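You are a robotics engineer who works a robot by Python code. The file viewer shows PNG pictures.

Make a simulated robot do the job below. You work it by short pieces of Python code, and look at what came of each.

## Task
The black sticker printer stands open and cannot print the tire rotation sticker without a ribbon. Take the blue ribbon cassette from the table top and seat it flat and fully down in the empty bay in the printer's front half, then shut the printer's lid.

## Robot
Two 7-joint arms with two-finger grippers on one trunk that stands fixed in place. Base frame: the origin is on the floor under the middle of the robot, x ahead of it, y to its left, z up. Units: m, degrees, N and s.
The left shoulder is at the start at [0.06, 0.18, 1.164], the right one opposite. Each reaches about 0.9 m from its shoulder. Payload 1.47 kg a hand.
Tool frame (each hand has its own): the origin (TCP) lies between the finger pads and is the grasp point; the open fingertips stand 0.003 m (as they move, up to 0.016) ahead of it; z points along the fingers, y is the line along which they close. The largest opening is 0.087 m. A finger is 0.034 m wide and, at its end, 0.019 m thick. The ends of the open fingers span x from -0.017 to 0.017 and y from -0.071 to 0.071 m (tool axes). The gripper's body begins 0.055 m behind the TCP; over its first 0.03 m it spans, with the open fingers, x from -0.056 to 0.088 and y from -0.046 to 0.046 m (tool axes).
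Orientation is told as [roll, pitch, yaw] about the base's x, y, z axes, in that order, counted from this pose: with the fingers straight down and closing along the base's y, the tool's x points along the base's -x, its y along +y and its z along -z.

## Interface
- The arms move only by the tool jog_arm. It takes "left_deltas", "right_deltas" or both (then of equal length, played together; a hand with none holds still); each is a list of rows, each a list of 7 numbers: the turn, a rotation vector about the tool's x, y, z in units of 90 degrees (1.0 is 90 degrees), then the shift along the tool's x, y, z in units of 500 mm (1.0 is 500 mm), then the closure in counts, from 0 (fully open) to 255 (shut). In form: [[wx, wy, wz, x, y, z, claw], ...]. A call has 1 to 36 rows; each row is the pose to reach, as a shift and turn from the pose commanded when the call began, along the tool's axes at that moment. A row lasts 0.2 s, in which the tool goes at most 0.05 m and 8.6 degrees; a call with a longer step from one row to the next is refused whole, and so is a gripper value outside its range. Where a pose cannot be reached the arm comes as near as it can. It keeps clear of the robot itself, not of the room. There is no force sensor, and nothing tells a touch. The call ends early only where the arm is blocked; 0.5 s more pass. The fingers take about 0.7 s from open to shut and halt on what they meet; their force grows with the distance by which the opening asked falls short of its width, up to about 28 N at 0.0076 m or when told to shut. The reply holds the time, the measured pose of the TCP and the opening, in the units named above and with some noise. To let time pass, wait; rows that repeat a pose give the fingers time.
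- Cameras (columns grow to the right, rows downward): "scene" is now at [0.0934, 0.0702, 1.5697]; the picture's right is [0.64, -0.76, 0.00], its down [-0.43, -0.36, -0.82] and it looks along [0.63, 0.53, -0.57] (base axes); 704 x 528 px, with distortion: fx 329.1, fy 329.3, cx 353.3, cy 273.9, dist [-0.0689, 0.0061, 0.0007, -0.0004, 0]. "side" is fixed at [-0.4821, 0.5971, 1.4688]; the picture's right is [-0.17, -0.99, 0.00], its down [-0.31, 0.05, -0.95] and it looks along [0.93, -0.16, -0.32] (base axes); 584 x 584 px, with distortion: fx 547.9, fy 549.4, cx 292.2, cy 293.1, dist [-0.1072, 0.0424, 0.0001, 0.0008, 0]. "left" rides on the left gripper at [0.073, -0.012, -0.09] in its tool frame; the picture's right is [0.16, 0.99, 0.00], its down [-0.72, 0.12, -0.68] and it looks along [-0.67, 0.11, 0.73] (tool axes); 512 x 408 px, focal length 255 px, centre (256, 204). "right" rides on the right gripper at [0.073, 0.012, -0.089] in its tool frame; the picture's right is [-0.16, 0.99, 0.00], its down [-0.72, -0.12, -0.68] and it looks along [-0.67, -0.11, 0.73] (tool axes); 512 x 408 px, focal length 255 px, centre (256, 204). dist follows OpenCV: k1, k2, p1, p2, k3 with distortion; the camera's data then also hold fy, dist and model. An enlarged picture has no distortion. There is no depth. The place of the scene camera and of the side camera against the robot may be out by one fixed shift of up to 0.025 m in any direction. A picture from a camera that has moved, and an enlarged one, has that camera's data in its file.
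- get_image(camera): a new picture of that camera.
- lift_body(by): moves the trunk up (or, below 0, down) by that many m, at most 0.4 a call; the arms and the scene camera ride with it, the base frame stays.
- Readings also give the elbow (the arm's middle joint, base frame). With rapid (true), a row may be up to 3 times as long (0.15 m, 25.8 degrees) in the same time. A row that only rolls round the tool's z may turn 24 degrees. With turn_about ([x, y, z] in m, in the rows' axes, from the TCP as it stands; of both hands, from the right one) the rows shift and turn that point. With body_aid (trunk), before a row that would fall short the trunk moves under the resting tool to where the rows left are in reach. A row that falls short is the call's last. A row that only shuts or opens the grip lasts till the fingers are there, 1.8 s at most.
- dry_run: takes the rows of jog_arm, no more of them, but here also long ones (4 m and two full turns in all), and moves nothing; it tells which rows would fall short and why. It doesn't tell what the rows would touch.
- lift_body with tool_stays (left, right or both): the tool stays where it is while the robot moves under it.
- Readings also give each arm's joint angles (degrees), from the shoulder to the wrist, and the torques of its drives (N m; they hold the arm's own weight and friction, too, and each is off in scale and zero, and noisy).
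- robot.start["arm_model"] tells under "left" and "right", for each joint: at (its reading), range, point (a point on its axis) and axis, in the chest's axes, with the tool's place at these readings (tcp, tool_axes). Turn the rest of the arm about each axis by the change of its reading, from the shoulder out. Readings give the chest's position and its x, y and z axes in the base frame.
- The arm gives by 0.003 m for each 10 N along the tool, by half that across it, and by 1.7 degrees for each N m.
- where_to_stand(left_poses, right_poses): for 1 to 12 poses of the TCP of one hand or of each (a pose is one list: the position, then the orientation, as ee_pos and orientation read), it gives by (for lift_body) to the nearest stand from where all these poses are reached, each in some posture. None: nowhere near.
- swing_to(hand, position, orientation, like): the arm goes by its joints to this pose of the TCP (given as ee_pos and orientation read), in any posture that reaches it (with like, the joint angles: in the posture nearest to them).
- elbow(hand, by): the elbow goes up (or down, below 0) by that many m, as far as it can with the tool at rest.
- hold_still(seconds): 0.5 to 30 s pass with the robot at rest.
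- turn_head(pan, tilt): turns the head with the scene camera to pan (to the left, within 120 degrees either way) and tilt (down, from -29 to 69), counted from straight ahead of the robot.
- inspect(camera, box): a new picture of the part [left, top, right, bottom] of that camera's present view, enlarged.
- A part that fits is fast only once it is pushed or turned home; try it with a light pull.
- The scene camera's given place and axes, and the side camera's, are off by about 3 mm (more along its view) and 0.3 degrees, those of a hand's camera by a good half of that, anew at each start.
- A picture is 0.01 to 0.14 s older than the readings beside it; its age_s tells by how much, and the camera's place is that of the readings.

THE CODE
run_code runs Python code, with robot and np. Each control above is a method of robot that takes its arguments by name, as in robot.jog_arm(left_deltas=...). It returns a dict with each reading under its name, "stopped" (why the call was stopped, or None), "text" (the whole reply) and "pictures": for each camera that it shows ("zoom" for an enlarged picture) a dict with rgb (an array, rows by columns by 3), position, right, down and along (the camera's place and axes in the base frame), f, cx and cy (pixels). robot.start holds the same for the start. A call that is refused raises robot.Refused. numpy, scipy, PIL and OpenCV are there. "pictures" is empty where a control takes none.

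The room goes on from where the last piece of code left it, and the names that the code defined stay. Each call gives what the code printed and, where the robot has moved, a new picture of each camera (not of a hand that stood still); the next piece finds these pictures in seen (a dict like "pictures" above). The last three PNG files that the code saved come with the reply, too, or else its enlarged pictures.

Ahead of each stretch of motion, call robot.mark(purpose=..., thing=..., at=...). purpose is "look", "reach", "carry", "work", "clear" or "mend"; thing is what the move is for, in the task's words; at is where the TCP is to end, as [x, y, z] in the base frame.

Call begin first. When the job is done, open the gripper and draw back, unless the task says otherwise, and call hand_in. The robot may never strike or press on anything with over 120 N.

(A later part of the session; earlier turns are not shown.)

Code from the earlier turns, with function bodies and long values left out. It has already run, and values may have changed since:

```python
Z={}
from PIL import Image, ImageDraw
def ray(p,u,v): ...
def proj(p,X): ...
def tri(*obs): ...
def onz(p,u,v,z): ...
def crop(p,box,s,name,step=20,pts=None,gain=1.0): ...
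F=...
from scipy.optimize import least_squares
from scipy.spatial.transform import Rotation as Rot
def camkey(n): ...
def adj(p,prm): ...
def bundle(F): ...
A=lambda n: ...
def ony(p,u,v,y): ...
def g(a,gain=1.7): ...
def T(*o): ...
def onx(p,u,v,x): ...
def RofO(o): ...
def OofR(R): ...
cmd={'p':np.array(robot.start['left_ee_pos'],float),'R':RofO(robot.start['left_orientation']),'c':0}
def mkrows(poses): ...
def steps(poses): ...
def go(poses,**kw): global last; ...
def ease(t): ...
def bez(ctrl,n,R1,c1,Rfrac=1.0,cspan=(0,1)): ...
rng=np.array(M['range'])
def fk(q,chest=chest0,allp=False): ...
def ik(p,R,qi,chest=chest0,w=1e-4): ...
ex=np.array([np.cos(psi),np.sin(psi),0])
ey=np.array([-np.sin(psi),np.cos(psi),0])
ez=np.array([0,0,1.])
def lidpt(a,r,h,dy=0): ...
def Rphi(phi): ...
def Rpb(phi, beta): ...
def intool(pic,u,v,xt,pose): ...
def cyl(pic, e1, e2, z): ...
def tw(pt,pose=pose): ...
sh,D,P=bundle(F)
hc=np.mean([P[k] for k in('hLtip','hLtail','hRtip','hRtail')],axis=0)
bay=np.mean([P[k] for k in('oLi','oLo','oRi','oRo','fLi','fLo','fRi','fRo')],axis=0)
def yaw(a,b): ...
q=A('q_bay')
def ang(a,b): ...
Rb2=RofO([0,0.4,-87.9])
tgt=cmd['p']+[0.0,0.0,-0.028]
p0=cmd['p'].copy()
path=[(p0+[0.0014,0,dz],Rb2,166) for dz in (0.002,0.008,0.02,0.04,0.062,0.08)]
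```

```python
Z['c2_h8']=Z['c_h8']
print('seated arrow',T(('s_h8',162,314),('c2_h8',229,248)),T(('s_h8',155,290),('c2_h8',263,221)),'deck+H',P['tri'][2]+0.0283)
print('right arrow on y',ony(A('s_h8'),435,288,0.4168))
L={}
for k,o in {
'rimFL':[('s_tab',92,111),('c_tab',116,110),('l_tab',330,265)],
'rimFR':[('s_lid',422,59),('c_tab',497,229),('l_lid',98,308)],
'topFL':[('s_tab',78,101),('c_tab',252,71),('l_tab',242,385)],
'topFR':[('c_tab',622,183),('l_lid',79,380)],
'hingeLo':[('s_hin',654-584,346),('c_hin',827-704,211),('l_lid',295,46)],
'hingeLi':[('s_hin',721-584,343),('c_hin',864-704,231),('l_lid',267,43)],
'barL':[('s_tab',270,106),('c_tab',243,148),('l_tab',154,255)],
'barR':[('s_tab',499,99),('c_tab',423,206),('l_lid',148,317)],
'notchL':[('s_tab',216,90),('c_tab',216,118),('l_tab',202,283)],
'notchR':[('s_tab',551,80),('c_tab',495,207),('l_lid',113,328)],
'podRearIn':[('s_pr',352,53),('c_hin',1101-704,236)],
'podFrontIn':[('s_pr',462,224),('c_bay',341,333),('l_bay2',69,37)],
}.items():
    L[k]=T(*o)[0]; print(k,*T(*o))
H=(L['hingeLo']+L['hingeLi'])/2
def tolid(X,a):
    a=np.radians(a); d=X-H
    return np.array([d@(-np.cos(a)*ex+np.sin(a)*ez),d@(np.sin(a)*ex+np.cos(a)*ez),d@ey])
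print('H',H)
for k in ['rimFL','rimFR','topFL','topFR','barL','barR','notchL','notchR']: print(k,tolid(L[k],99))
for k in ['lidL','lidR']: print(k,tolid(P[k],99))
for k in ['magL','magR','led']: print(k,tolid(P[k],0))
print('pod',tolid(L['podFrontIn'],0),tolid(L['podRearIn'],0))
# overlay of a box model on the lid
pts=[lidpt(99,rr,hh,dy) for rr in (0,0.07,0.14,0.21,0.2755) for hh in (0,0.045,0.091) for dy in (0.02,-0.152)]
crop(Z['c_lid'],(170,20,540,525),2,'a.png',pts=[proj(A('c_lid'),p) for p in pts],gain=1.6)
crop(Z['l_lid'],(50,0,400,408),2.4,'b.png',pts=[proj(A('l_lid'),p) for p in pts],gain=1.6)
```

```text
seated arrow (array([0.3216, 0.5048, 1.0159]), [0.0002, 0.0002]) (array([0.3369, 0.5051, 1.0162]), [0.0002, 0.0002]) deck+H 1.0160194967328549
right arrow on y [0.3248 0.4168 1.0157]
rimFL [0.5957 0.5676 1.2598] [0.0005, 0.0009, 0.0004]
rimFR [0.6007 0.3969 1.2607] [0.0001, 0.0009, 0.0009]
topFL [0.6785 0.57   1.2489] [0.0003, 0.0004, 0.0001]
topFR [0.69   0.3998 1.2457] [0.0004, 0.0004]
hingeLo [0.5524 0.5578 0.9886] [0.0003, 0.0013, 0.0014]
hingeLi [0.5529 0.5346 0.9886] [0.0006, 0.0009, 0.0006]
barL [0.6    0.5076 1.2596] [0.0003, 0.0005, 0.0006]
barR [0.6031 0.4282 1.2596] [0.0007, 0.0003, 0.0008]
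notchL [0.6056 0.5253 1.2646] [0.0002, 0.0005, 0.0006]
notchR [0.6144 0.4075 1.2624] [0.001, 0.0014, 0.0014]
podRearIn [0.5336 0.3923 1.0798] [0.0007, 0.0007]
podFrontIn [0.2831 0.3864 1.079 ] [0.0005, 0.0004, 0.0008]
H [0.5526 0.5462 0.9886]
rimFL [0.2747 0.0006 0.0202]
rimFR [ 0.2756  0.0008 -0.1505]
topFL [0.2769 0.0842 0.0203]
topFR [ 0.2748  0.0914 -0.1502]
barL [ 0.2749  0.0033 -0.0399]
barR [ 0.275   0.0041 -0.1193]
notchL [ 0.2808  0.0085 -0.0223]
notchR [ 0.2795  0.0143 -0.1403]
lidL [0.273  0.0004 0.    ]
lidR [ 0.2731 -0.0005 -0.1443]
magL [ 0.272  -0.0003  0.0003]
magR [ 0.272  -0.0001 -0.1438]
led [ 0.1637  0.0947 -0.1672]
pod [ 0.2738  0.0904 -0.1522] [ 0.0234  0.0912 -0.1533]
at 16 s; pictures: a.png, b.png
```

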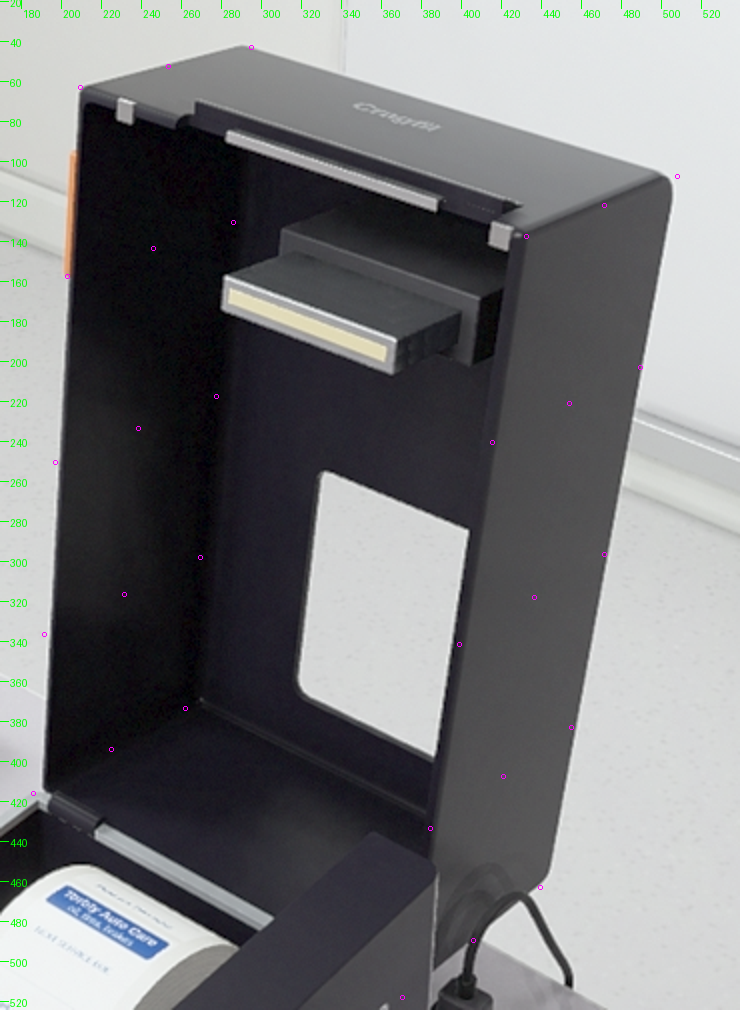

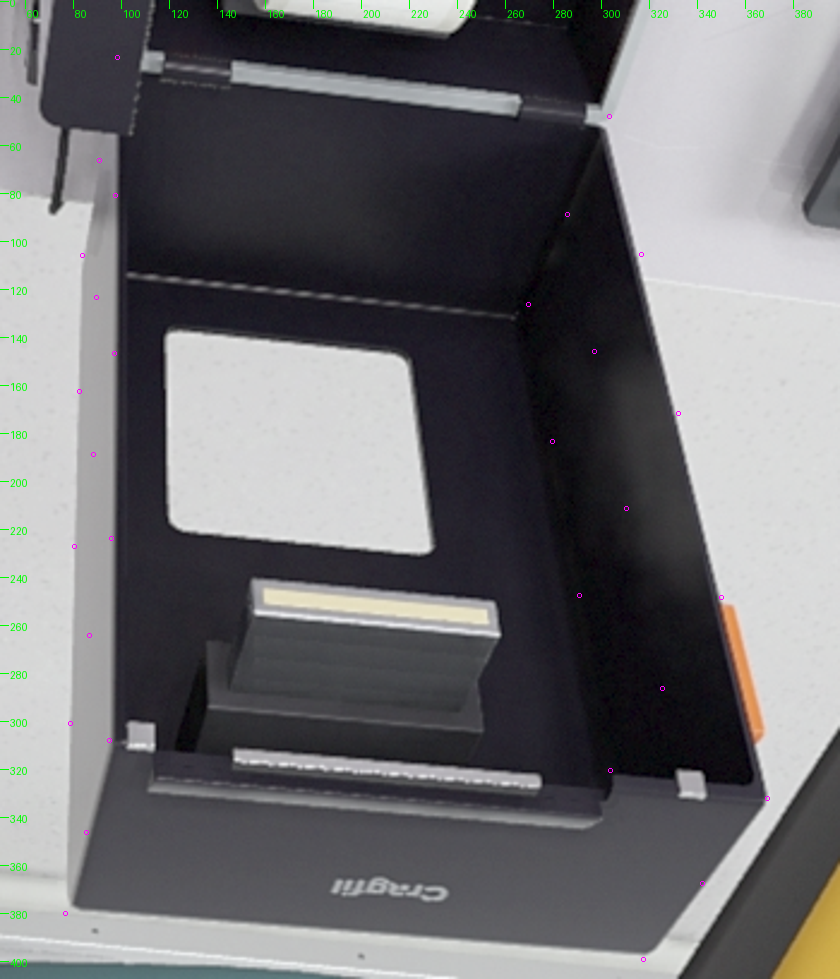

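```python
p00=(np.array(robot.start['left_ee_pos']),RofO(robot.start['left_orientation']))
ps=robot.start['pictures']['left']
for nm,uv in {'Lcap in':(121,143),'Lcap tip':(112,136),'Lcap out':(73,141),'Lpad end':(119,149),'Lpad root':(193,254),'Lrib1':(50,153),'Rcap in':(385,181),'Rcap tip':(392,176),'Rcap out':(424,186),'Rpad root':(333,262),'Rrib1':(445,203)}.items():
    print(nm,intool(ps,*uv,0.0165,p00))
LL,LD=0.276,0.091
kV=0.75; zA=-0.073
def cage(a,delta,beta,dy,clear=0.0):
    # TCP pose with both front edges of the lid on the inner faces of the open fingers
    b=np.radians(beta); k=kV/np.cos(b); half=np.arctan(k); d=np.radians(delta)
    apex=zA*np.cos(b)+0.017*abs(np.sin(b))      # depth of the V's apex ahead of the TCP
    side=LD/np.sin(2*half)*np.sin(np.pi/2-half-d) # apex to the top edge
    # lid axes (r,h): tool direction and the top finger's direction
    t=np.array([-np.cos(d),-np.sin(d)]); f=np.array([-np.cos(half-d),np.sin(half-d)])
    ap=np.array([LL,LD])-side*f; tc=ap-apex*t+[clear,0]
    return lidpt(a,tc[0],tc[1],dy),Rpb(a+delta,beta),tc
fing=np.array([(x,sg*y,z) for x in(-0.017,0.017) for sg in(1,-1) for y,z in[(0.0565,0.002),(0.060,0.004),(0.072,-0.004),(0.075,-0.013),(0.048,-0.009),(0.04,-0.02),(0.03,-0.033),(0.019,-0.048),(0.065,-0.029),(0.046,-0.057)]]+[(x,y,-0.055) for x in(-0.056,0,0.088) for y in(-0.046,0,0.046)])
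def clearance(p,R,a):
    c=np.array([tolid(p+R@f,a) for f in fing])
    dx=np.maximum(np.maximum(c[:,0]-LL,-c[:,0]),-1); dh=np.maximum(c[:,1]-LD,-c[:,1])
    return np.where((dx>0)|(dh>0),np.hypot(np.maximum(dx,0),np.maximum(dh,0)),np.maximum(dx,dh)).min()
DY=-0.085
for de,be in[(0,0),(5,30),(5,35),(0,30)]:
    p,R,tc=cage(99,de,be,DY); tips=np.array([tolid(p+R@np.array([x,y,0.002]),99) for x,y in[(-0.017,0.0565),(0.017,0.0565),(-0.017,-0.0565),(0.017,-0.0565)]])
    print(de,be,p,tc,clearance(p,R,99),'tip radii',np.hypot(tips[:,0],tips[:,1]),np.hypot(LL,LD))
pC,RC,tcC=cage(99,5,33,DY)
pP=lidpt(99,tcC[0]+0.024,tcC[1]-0.006,DY); RP=Rpb(93,33)
appr=bez([[0.36,0.465,1.25],[0.47,0.465,1.335],pP],17,RP,0,Rfrac=1.0,cspan=(0.05,0.5))
print(steps(appr),[round(clearance(p,R,99),3) for p,R,_ in appr])
def sched(a): return np.interp(a,[0,70,99],[0,0,5]),np.interp(a,[10,40,99],[-5,8,33])
arc=[(*cage(a,*sched(a),DY)[:2],0) for a in [99,92,85,78,70,62,54,46,38,30,22,15,9]]
print(robot.dry_run(left_deltas=mkrows(appr+arc))['text'])
```

```text
Lcap in [ 0.0165 -0.0547 -0.0036]
Lcap tip [ 0.0165 -0.0595  0.0004]
Lcap out [ 0.0165 -0.0701 -0.0065]
Lpad end [ 0.0165 -0.0539 -0.0077]
Lpad root [ 0.0165 -0.0198 -0.0499]
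Lrib1 [ 0.0165 -0.0729 -0.0153]
Rcap in [ 0.0165  0.0504 -0.0052]
Rcap tip [ 0.0165  0.0554 -0.0007]
Rcap out [ 0.0165  0.0681 -0.005 ]
Rpad root [ 0.0165  0.018  -0.0483]
Rrib1 [ 0.0165  0.0719 -0.0149]
0 0 [0.6412 0.4636 1.2419] [0.2637 0.0455] 0.002499999999999874 tip radii [0.2808 0.2808 0.2619 0.2619] 0.2906148654146928
5 30 [0.6458 0.4637 1.2509] [0.2733 0.0487] 0.0008092249326412948 tip radii [0.2784 0.2947 0.2682 0.2851] 0.2906148654146928
5 35 [0.6465 0.4637 1.2527] [0.2751 0.0491] 0.0009585271139748164 tip radii [0.2791 0.2978 0.2688 0.2882] 0.2906148654146928
0 30 [0.6427 0.4636 1.2519] [0.2738 0.0455] 0.0024999999999998513 tip radii [0.2826 0.2986 0.2638 0.2808] 0.2906148654146928
(np.float64(0.036729941081173084), np.float64(2.8864401630320677)) [np.float64(0.138), np.float64(0.14), np.float64(0.141), np.float64(0.141), np.float64(0.138), np.float64(0.13), np.float64(0.116), np.float64(0.095), np.float64(0.068), np.float64(0.041), np.float64(0.024), np.float64(0.023), np.float64(0.023), np.float64(0.021), np.float64(0.019), np.float64(0.017), np.float64(0.013)]
every row is in reach
at 16 s; pictures: scene, side
```

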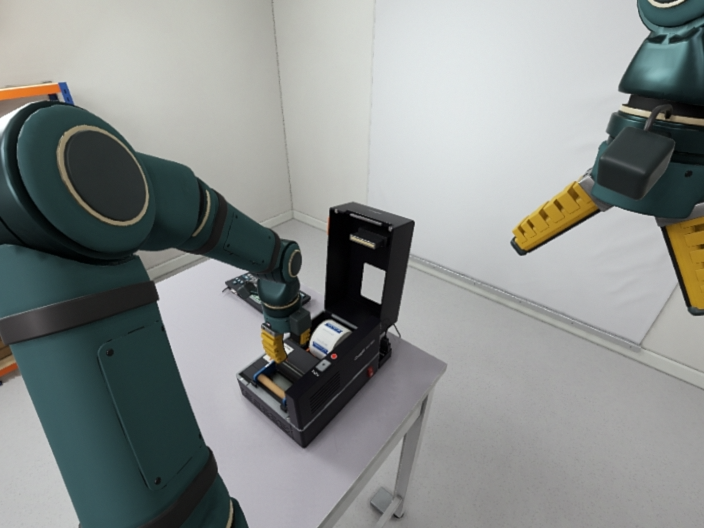

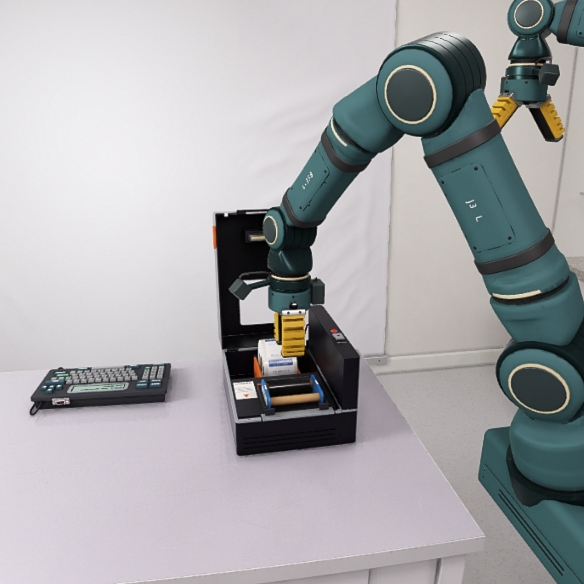

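```python
robot.mark(purpose='reach',thing="printer's lid",at=list(map(float,pC)))
r=go(appr)
Z['v_lid']=seen['left'] if False else robot.get_image(camera='left')['pictures']['left']
Z['s_h9']=robot.inspect(camera='side',box=[195,140,335,280])['pictures']['zoom']
Z['c_h9']=robot.inspect(camera='scene',box=[300,130,476,262])['pictures']['zoom']
def lidbox(a): return [lidpt(a,LL,hh,dy) for hh in (0,LD) for dy in np.linspace(0.02,-0.152,9)]+[lidpt(a,rr,hh,dy) for rr in (0.25,0.22) for hh in (0,LD) for dy in (0.02,-0.152)]
crop(Z['v_lid'],(0,0,512,408),2,'a.png',pts=[proj(Z['v_lid'],p) for p in lidbox(99)],gain=1.5)
Image.fromarray(np.hstack([g(Z['s_h9']['rgb'][:525],1.3),g(Z['c_h9']['rgb'][:525],1.3)])).save('c.png')
```

```text
stopped None | t 19.8 pos [0.6436, 0.4617, 1.2774] ori [-3.7, 32.9, -90.5] w 0.0871 
 q [11.8, 41.9, 12.1, 42.8, -61.2, 94.2, -97.3] tau [-6.43, -21.17, 1.48, -7.46, -0.81, -0.28, -0.17] elbow [0.3276, 0.3076, 1.3809] chest [0.0308, -0.0, 1.1639]
at 20 s; pictures: scene, left, side, a.png, c.png
```

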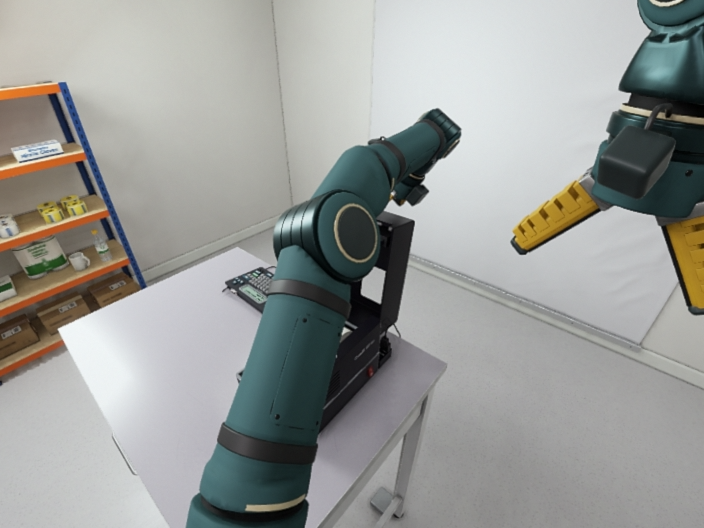

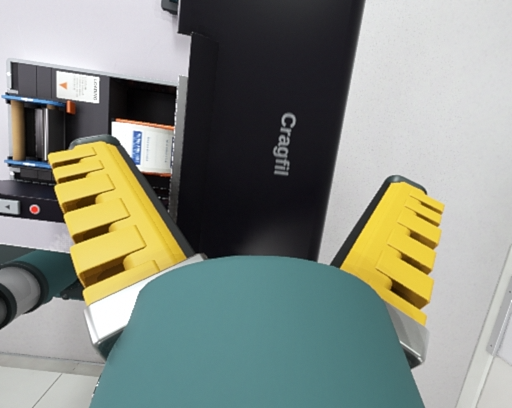

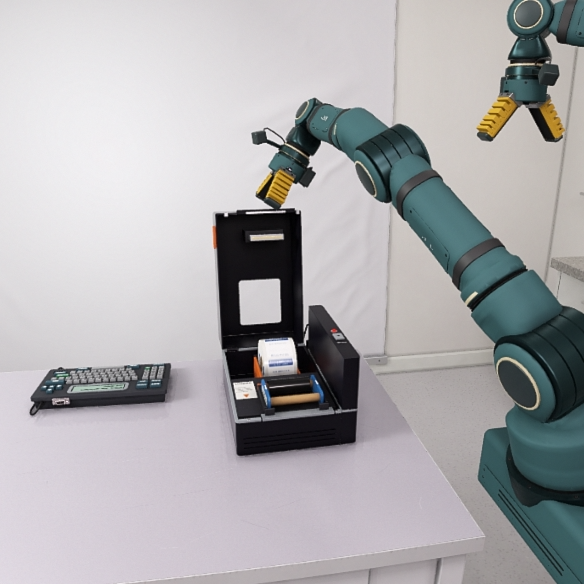

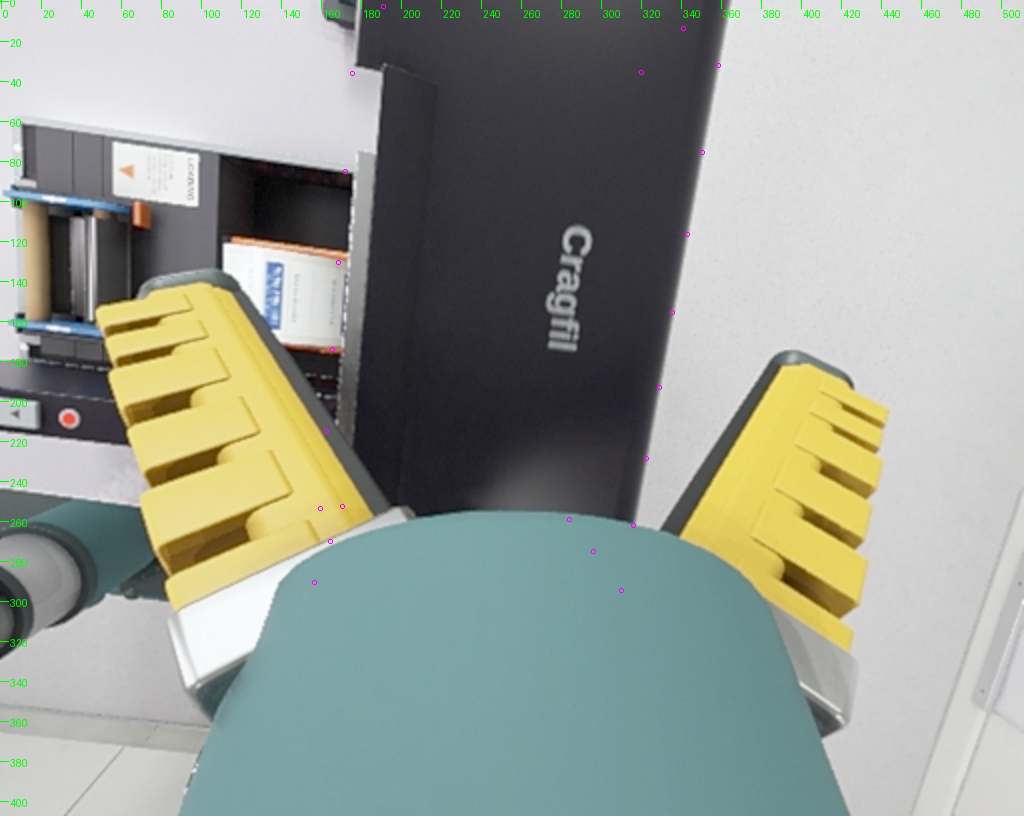

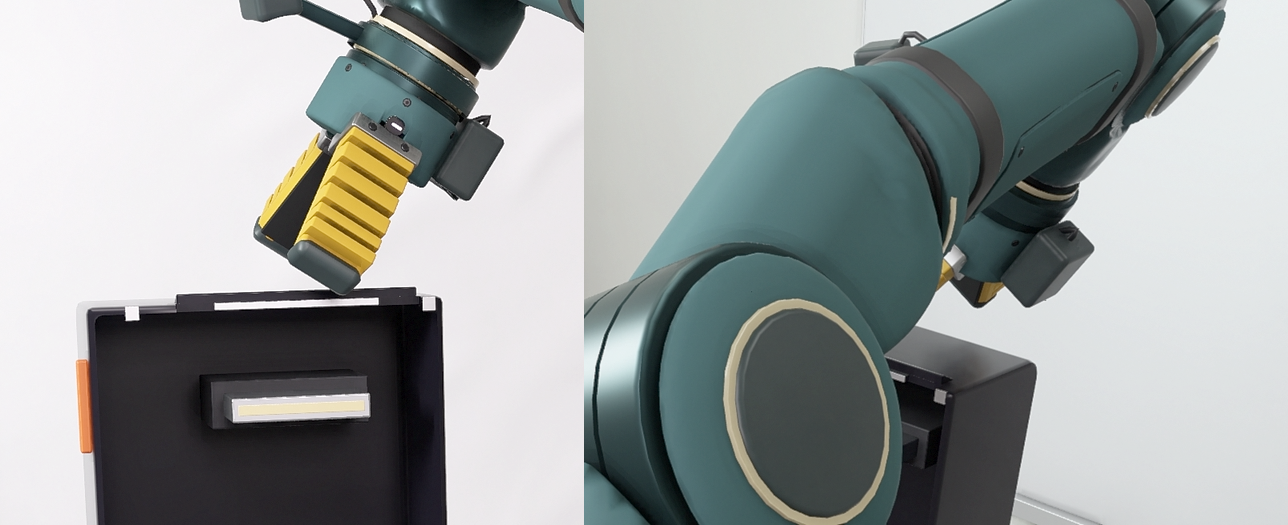

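```python
print('cmd',cmd['p'],OofR(cmd['R']))
pC,RC,tcC=cage(99,5,33,DY,clear=-0.0025)
pC=pC+0.001*(lidpt(99,0,1)-H)
path=bez([pC],5,RC,0)
print(steps(path),[round(clearance(p,R,99),4) for p,R,_ in path],pC)
r=go(path)
Z['w_lid']=robot.get_image(camera='left')['pictures']['left']
Z['s_h10']=robot.inspect(camera='side',box=[195,140,335,280])['pictures']['zoom']
Z['c_h10']=robot.inspect(camera='scene',box=[340,160,458,248])['pictures']['zoom']
crop(Z['w_lid'],(0,0,512,408),2,'a.png',pts=[proj(Z['w_lid'],p) for p in lidbox(99)],gain=1.5)
Image.fromarray(np.hstack([g(Z['s_h10']['rgb'][:525],1.3),g(Z['c_h10']['rgb'][:525],1.3)])).save('c.png')
```

```text
cmd [0.644  0.4637 1.2766] [ -3.5757  32.949  -90.3466]
(np.float64(0.008113046283610176), np.float64(3.2560000000000016)) [np.float64(0.0124), np.float64(0.0099), np.float64(0.0045), np.float64(0.0002), np.float64(-0.0016)] [0.6468 0.4638 1.2494]
stopped None | t 21.2 pos [0.6461, 0.4628, 1.2501] ori [-16.2, 32.0, -97.2] w 0.0871 
 q [10.3, 51.3, 9.5, 29.9, -62.9, 103.1, -107.2] tau [-7.31, -22.68, 0.78, -6.45, -0.63, -0.09, -0.11] elbow [0.3614, 0.2952, 1.3344] chest [0.0308, 0.0002, 1.1639]
at 21 s; pictures: scene, left, side, a.png, c.png
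```

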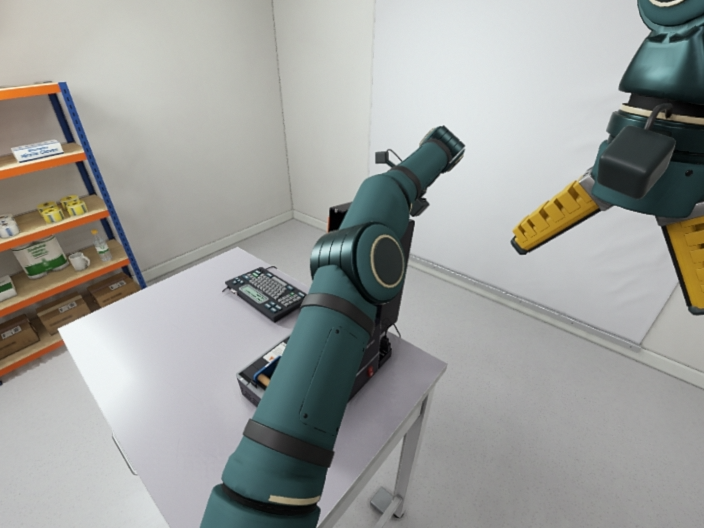

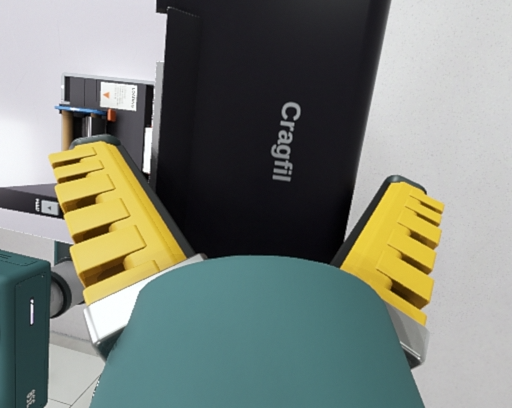

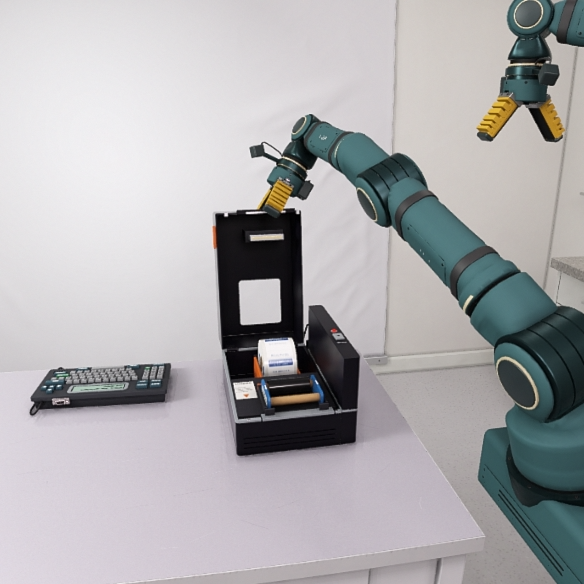

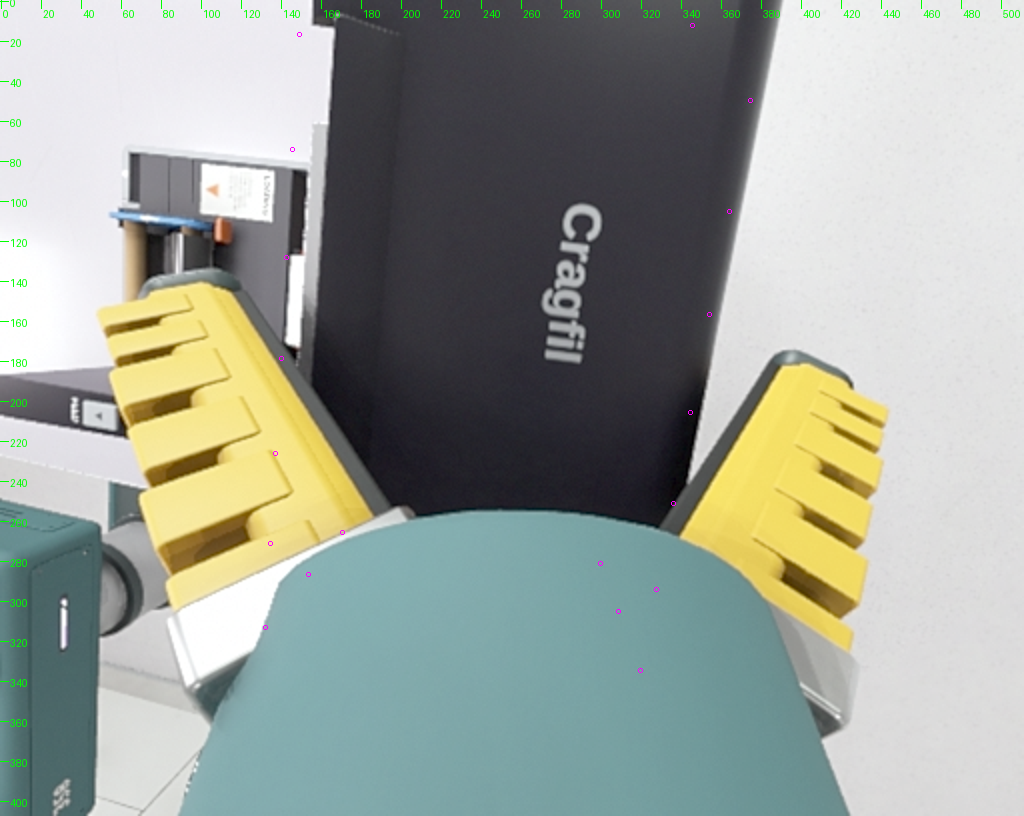

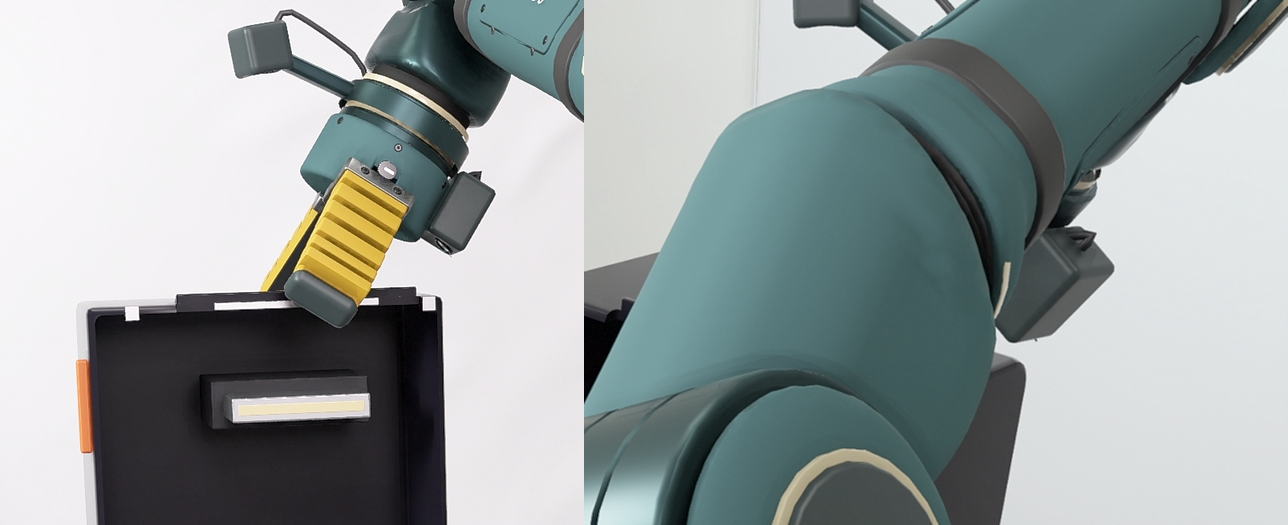

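```python
def sched(a): return np.interp(a,[0,60,80,99],[0,0,5,5]),np.interp(a,[10,40,99],[-5,8,33])
def cpose(a):
    p,R,tc=cage(a,*sched(a),DY,clear=-0.0025)
    return p+0.001*(lidpt(a,0,1)-H),R,0
path=[cpose(99-(99-55)*ease(i/13)) for i in range(1,14)]
print(steps(path))
robot.mark(purpose='work',thing="printer's lid",at=list(map(float,cpose(9)[0])))
r=go(path)
Z['x_lid']=robot.get_image(camera='left')['pictures']['left']
Z['s_h11']=robot.inspect(camera='side',box=[175,170,375,370])['pictures']['zoom']
Z['c_h11']=robot.inspect(camera='scene',box=[230,170,430,320])['pictures']['zoom']
crop(Z['x_lid'],(0,0,512,408),2,'a.png',pts=[proj(Z['x_lid'],p) for p in lidbox(55)],gain=1.5)
crop(Z['s_h11'],(0,0,584,584),1.6,'b.png',pts=[proj(A('s_h11'),p) for p in lidbox(55)],gain=1.5)
```

```text
(np.float64(0.024847425927564056), np.float64(6.687290148225655))
stopped None | t 24.3 pos [0.4408, 0.4584, 1.2334] ori [35.8, 11.4, -79.9] w 0.0871 
 q [32.3, -9.2, 5.0, 119.0, -28.1, 25.2, -96.2] tau [-1.19, -10.79, 2.63, -7.94, -0.15, -1.04, -0.1] elbow [0.0427, 0.291, 1.5136] chest [0.0307, -0.0, 1.1639]
at 24 s; pictures: scene, left, side, a.png, b.png
```

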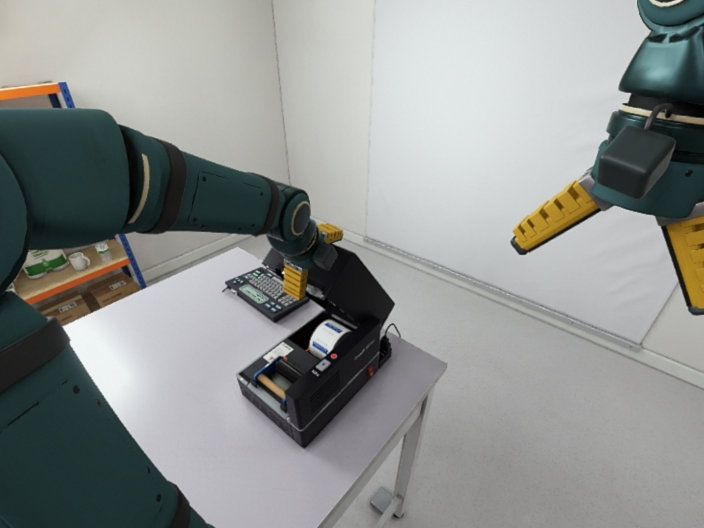

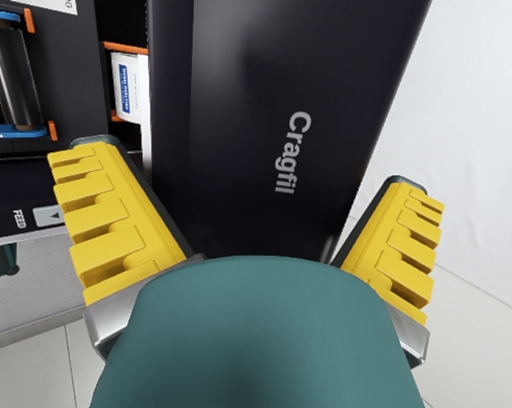

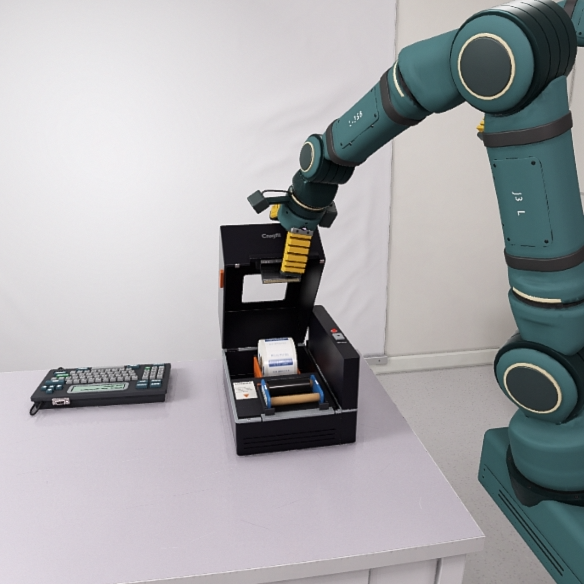

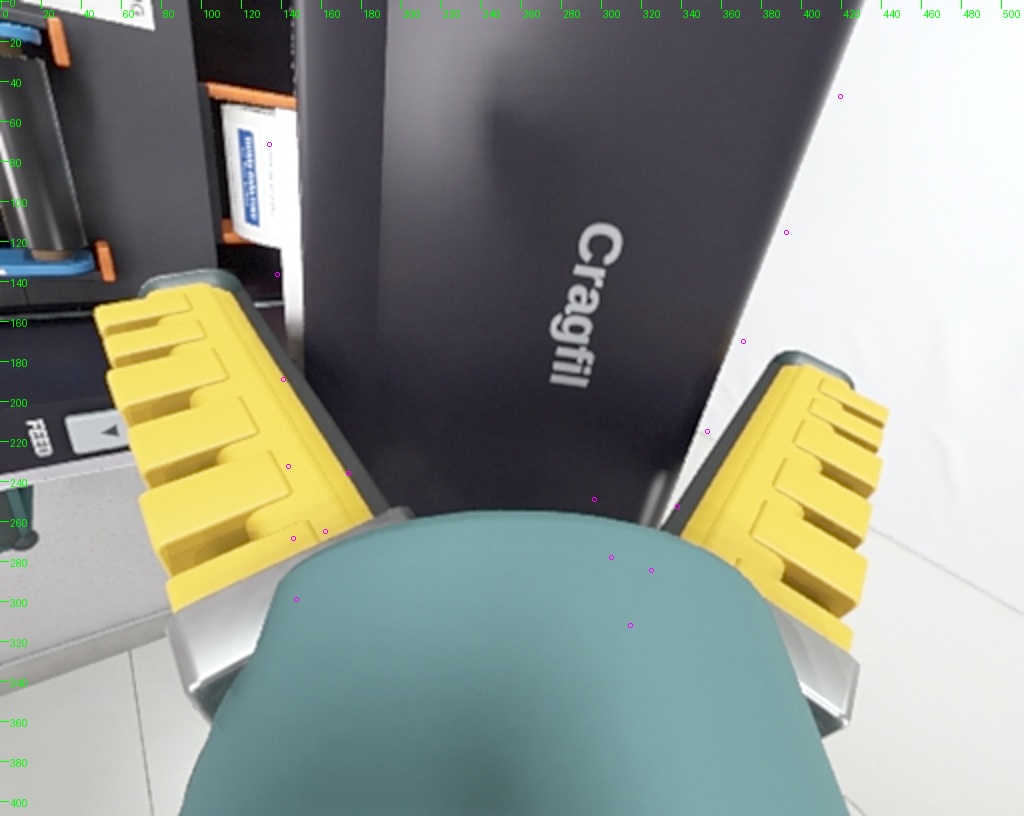

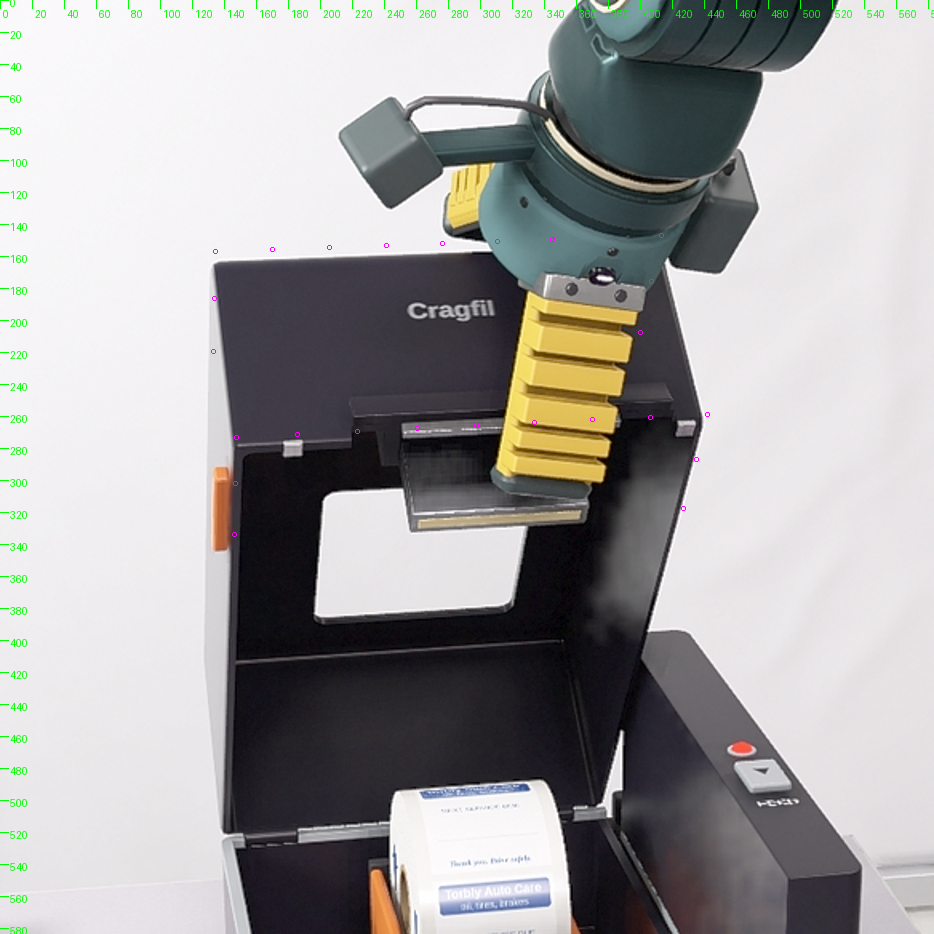

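```python
def sched(a): return np.interp(a,[0,55],[0,0]),np.interp(a,[10,42,55],[-4,0,14.36])
low=np.array([(x,y,z) for x in(-0.017,0.017) for y,z in[(-0.0525,-0.0045),(-0.0575,0.001),(-0.061,0.003),(-0.071,-0.005),(-0.074,-0.014),(-0.065,-0.029),(-0.046,-0.057)]])
def baseclear(p,R):
    c=np.array([tolid(p+R@f,0) for f in low]); dx=c[:,0]-0.280; dh=c[:,1]-0.002
    return np.where((dx>0)|(dh>0),np.hypot(np.maximum(dx,0),np.maximum(dh,0)),np.maximum(dx,dh)).min()
def overlap(p,R,a):
    K=lidpt(a,0.277,0.003); best=-1
    for x in(-0.017,0.017):
        C=p+R@np.array([x,-0.0525,-0.0045]); f=R@np.array([0,-0.6,0.8]); f-=ey*(f@ey); f/=np.linalg.norm(f)
        best=max(best,(C-K)@f)
    return best
for a in (55,45,35,25,15,12,9):
    p,R,_=cpose(a); print(a,p,round(overlap(p,R,a),4),round(baseclear(p,R),4))
def slide(a,s,phi,beta=-3):
    R=Rpb(phi,beta); K=lidpt(a,0.277,0.003,DY); f=R@np.array([0,-0.6,0.8])
    p=K+s*f-R@np.array([0,-0.0525,-0.0045]); p+=ey*(DY-(p-H)@ey)
    return p,R,0
for a,s,phi in[(12,0.016,12),(9,0.013,10),(6.5,0.009,9),(4.5,0.005,9),(3,0.002,9),(2.5,0,9)]:
    p,R,_=slide(a,s,phi); print(a,p,round(overlap(p,R,a),4),round(baseclear(p,R),4))
n=14
path=[cpose(55-(55-12)*(np.sin(np.pi/2*(2*i/n-1))+1)/2) for i in range(1,n+1)]
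print(steps(path)); print(robot.dry_run(left_deltas=mkrows(path+[slide(3,0.002,9)]))['text'])
q=np.array(last['left_joint angles'])
for p,R,_ in path:
    q,e=ik(p,R,q); print(np.round(q),round(e,4),fk(q,allp=True)[2][3])
```

```text
55 [0.4407 0.458  1.233 ] 0.0143 0.2016
45 [0.4026 0.4569 1.2069] 0.0145 0.1689
35 [0.3676 0.456  1.1766] 0.0145 0.1306
25 [0.3375 0.4551 1.1414] 0.0145 0.0883
15 [0.3139 0.4545 1.1014] 0.0145 0.0427
12 [0.3082 0.4543 1.0886] 0.0145 0.0283
9 [0.3032 0.4542 1.0756] 0.0145 0.0139
12 [0.3106 0.4544 1.0875] 0.0167 0.0272
9 [0.3044 0.4542 1.0763] 0.0137 0.0151
6.5 [0.2991 0.454  1.0676] 0.0097 0.006
4.5 [0.2953 0.4539 1.0609] 0.0057 0.0008
3 [0.2927 0.4539 1.0558] 0.0027 -0.0024
2.5 [0.2912 0.4538 1.0548] 0.0007 -0.0009
(np.float64(0.022209714534068867), np.float64(6.073428730122839))
every row is in reach
[ 32.  -9.   4. 120. -26.  24. -99.] 0.0 [0.0416 0.291  1.5122]
[  29.  -10.   -1.  121.  -20.   22. -105.] 0.0 [0.0345 0.2916 1.5116]
[  22.  -12.  -10.  123.  -10.   19. -117.] 0.0 [0.0222 0.2962 1.5089]
[   9.  -14.  -25.  126.    1.   17. -131.] 0.0 [0.0027 0.31   1.5012]
[  -9.  -19.  -44.  129.    8.   16. -143.] 0.0 [-0.0267  0.3374  1.4826]
[ -18.  -25.  -54.  132.    8.   12. -148.] 0.0 [-0.0597  0.3611  1.4583]
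[ -24.  -33.  -61.  136.    5.    7. -152.] 0.0 [-0.0932  0.3837  1.4261]
[ -28.  -41.  -67.  140.    2.    4. -156.] 0.0 [-0.1248  0.404   1.386 ]
[ -30.  -49.  -72.  142.   -2.    1. -160.] 0.0 [-0.1523  0.4188  1.3415]
[ -32.  -56.  -76.  143.   -5.    0. -164.] 0.0 [-0.1743  0.427   1.2969]
[ -33.  -63.  -80.  144.   -9.    0. -167.] 0.0 [-0.1904  0.4293  1.257 ]
[ -33.  -68.  -82.  144.  -11.    1. -169.] 0.0 [-0.2009  0.4282  1.2259]
[ -33.  -71.  -83.  144.  -12.    2. -171.] 0.0 [-0.2066  0.4262  1.2062]
[ -33.  -72.  -84.  144.  -13.    2. -171.] 0.0 [-0.2085  0.4252  1.1995]
at 24 s; pictures: scene, side
```

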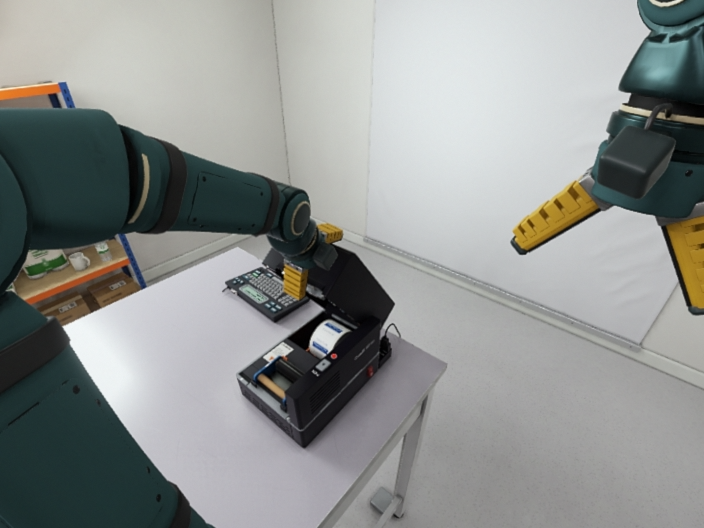

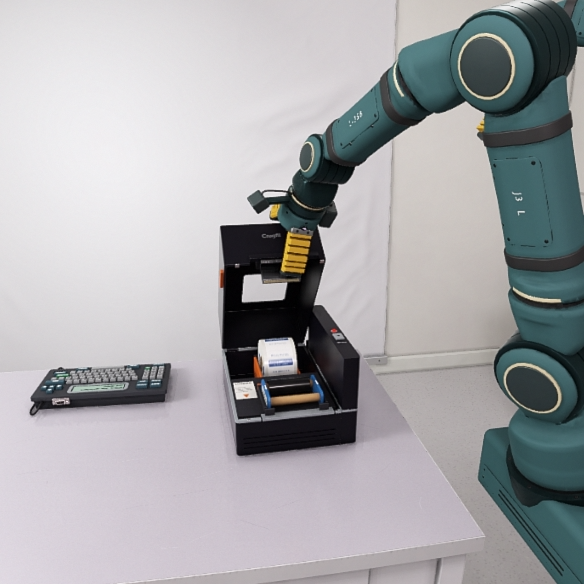

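```python
def ik3(p,R,qi,w3=2e-3):
    def f(q):
        a,b=fk(q); return np.r_[a-p,0.2*Rot.from_matrix(b@R.T).as_rotvec(),1e-4*np.radians(q-qi),w3*np.radians(q[2]-5)]
    s=least_squares(f,np.clip(qi,rng[:,0]+1.1,rng[:,1]-1.1),bounds=(rng[:,0]+1,rng[:,1]-1))
    return s.x,np.linalg.norm(s.fun[:6])
for name,bs in {'A':[-4,0,14.36],'B':[-18,-4,14.36],'C':[0,14,14.36],'D':[10,20,14.36]}.items():
    def sched(a,bs=bs): return 0,np.interp(a,[10,40,55],bs)
    q=np.array(last['left_joint angles']); print(name)
    pp=[cpose(a) for a in np.linspace(52,12,16)]
    for i,(p,R,_) in enumerate(pp):
        q,e=ik3(p,R,q)
        if i%2: print('  ',np.round(q),round(e,4))
    e1=slide(3,0.002,9,bs[0]); e2=(e1[0]-0.025*ex,Rpb(15,bs[0]),0); e3=(e1[0]-0.05*ex+[0,0.05,0.08],Rpb(40,bs[0]),0)
    print(robot.dry_run(left_deltas=mkrows(pp+[e1,e2,e3]))['text'])
```

```text
A
   [  40.  -12.    5.  124.    8.   18. -134.] 0.0
   [  34.  -13.   -7.  129.   41.   19. -171.] 0.0
   [  -8.  -21.  -47.  132.   33.   14. -171.] 0.0001
   [ -21.  -31.  -60.  137.   25.    8. -171.] 0.0
   [-52. -83. -57. 140. -93.  49. -75.] 0.0
   [-44. -83. -63. 143. -93.  36. -80.] 0.0
   [-38. -83. -71. 144. -92.  24. -88.] 0.0
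   [ -35.  -83.  -79.  144.  -82.   13. -104.] 0.0
every row is in reach
B
   [  41.  -12.    5.  124.   12.   19. -139.] 0.0
   [  29.  -13.  -13.  127.   40.   22. -171.] 0.0001
   [ -12.  -21.  -52.  130.   31.   20. -171.] 0.0001
   [ -24.  -32.  -64.  133.   23.   16. -171.] 0.0
   [-51. -83. -57. 136. -79.  48. -88.] 0.0
   [ -44.  -83.  -64.  137.  -70.   37. -102.] 0.0
   [ -40.  -83.  -71.  137.  -56.   29. -123.] 0.0
   [ -37.  -83.  -78.  136.  -35.   26. -150.] 0.0
every row is in reach
C
   [  38.  -13.    5.  126.  -17.   14. -108.] 0.0
   [  43.  -15.    5.  133.   34.    7. -161.] 0.0
   [ 50. -16.   5. 138. -79. -14. -49.] 0.0
   [ 58. -15.   5. 142. -71. -27. -62.] 0.0
   [ 65. -11.   5. 145. -69. -40. -69.] 0.0
   [ 71.  -5.   4. 146. -72. -52. -74.] 0.0046
   [ 77.   2.   4. 146. -75. -63. -80.] 0.0059
   [ 81.  10.   5. 146. -76. -72. -87.] 0.0012
left hand would fall short: row 12, 13, 14, 15 (row 12: joint 4 at its end (1 is at the shoulder); short by 0.007 m and 1.0 degrees; another posture of the arm reaches the last pose; with body_aid the robot looks for a place from which the rows are in reach)
D
   [ 36. -13.   5. 127. -31.  14. -94.] 0.0
   [ 41. -16.   5. 134. -44.   3. -81.] 0.0
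   [ 46. -17.   5. 141. -32. -10. -94.] 0.0
   [ 54. -16.   5. 145. -47. -23. -82.] 0.0
   [ 60. -13.   3. 146. -59. -35. -76.] 0.0127
   [ 65.  -6.   0. 146. -65. -48. -77.] 0.0232
   [ 71.   2.  -0. 146. -68. -61. -82.] 0.0273
   [ 77.  11.   0. 146. -70. -73. -90.] 0.0246
left hand would fall short: row 9, 10, 11, 12, 13, 14, 15, 16, 17, 18, 19 (row 9: joint 4 at its end (1 is at the shoulder); short by 0.005 m and 1.0 degrees; another posture of the arm reaches the last pose; with body_aid the robot looks for a place from which the rows are in reach)
at 24 s; pictures: scene, side
```

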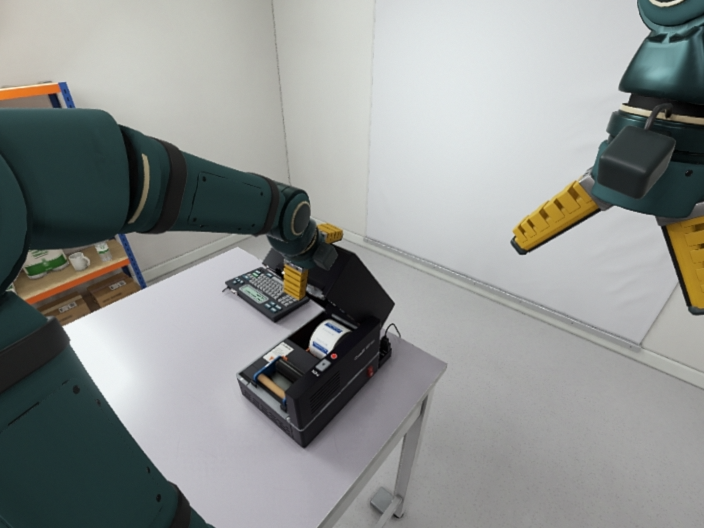

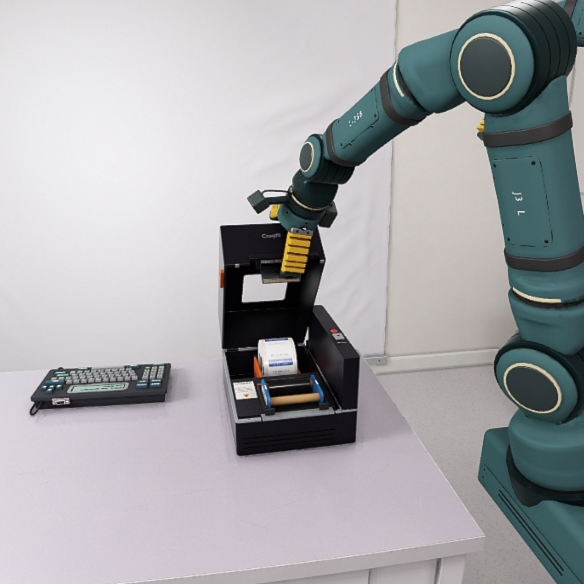

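```python
from scipy.interpolate import PchipInterpolator
for name,(aa,bs) in {'E':([9,12,25,36,44,55],[-11,-10,1,14,18.5,14.36]),'F':([9,12,25,36,44,55],[-14,-13,-1,11,17.5,14.36])}.items():
    fb=PchipInterpolator(aa,bs)
    def sched(a,fb=fb): return 0,float(fb(a))
    q=np.array(last['left_joint angles']); print(name)
    pp=[cpose(a) for a in np.linspace(52.5,12,16)]
    for i,(p,R,_) in enumerate(pp):
        q,e=ik3(p,R,q); print('  ',np.round(q),round(e,4))
    e1=slide(3,0.002,9,bs[0]); e2=(e1[0]-0.025*ex,Rpb(15,bs[0]),0); e3=(e1[0]-0.05*ex+[0,0.05,0.08],Rpb(40,bs[0]),0)
    for p,R,_ in (e1,e2,e3):
        q,e=ik3(p,R,q); print('  e',np.round(q),round(e,4))
    print(robot.dry_run(left_deltas=mkrows(pp+[e1,e2,e3]))['text'])
```

```text
E
   [ 34. -11.   5. 123. -33.  20. -91.] 0.0
   [ 35. -13.   5. 127. -38.  15. -87.] 0.0
   [ 38. -15.   5. 131. -42.   9. -83.] 0.0
   [ 40. -16.   5. 134. -45.   3. -80.] 0.0
   [ 43. -17.   5. 137. -57.  -3. -69.] 0.0
   [ 48. -17.   5. 139. -63. -10. -64.] 0.0
   [ 52. -16.   5. 141. -66. -18. -63.] 0.0
   [ 57. -15.   5. 143. -69. -26. -63.] 0.0
   [ 62. -13.   5. 143. -73. -34. -62.] 0.0
   [ 67. -10.   5. 143. -77. -42. -63.] 0.0
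   [ 71.  -7.   5. 143. -80. -49. -65.] 0.0
   [ 74.  -4.   5. 143. -82. -55. -67.] 0.0
   [ 77.   0.   5. 143. -84. -61. -70.] 0.0
   [ 79.   4.   5. 142. -87. -66. -73.] 0.0
   [ 82.   8.   5. 141. -89. -70. -76.] 0.0
   [ 83.  12.   5. 140. -91. -73. -79.] 0.0
  e [ 86.  20.   5. 138. -93. -77. -86.] 0.0
  e [ 90.  16.   5. 140. -97. -73. -82.] 0.0
  e [  88.   -5.    5.  129. -121.  -61.  -39.] 0.0
every row is in reach
F
   [ 34. -11.   5. 123. -32.  20. -92.] 0.0
   [ 36. -13.   5. 127. -35.  15. -90.] 0.0
   [ 38. -14.   5. 130. -34.   9. -91.] 0.0
   [  40.  -16.    5.  134.  -21.    3. -104.] 0.0
   [ 44. -16.   5. 136. -84.  -4. -42.] 0.0
   [ 49. -16.   5. 138. -77. -12. -51.] 0.0
   [ 54. -16.   5. 140. -77. -20. -53.] 0.0
   [ 59. -14.   5. 141. -78. -28. -56.] 0.0
   [ 63. -12.   5. 142. -79. -36. -58.] 0.0
   [ 67. -10.   5. 142. -81. -44. -60.] 0.0
   [ 71.  -6.   5. 142. -83. -50. -63.] 0.0
   [ 74.  -3.   5. 142. -85. -56. -65.] 0.0
   [ 77.   1.   5. 141. -88. -62. -68.] 0.0
   [ 80.   5.   5. 140. -90. -66. -71.] 0.0
   [ 82.   8.   5. 139. -93. -71. -74.] 0.0
   [ 83.  12.   5. 138. -94. -74. -77.] 0.0
  e [ 86.  20.   5. 137. -96. -77. -84.] 0.0
  e [  90.   17.    5.  138. -101.  -73.  -80.] 0.0
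  e [  88.   -4.    5.  127. -124.  -64.  -37.] 0.0
every row is in reach
at 24 s; pictures: scene, side
```

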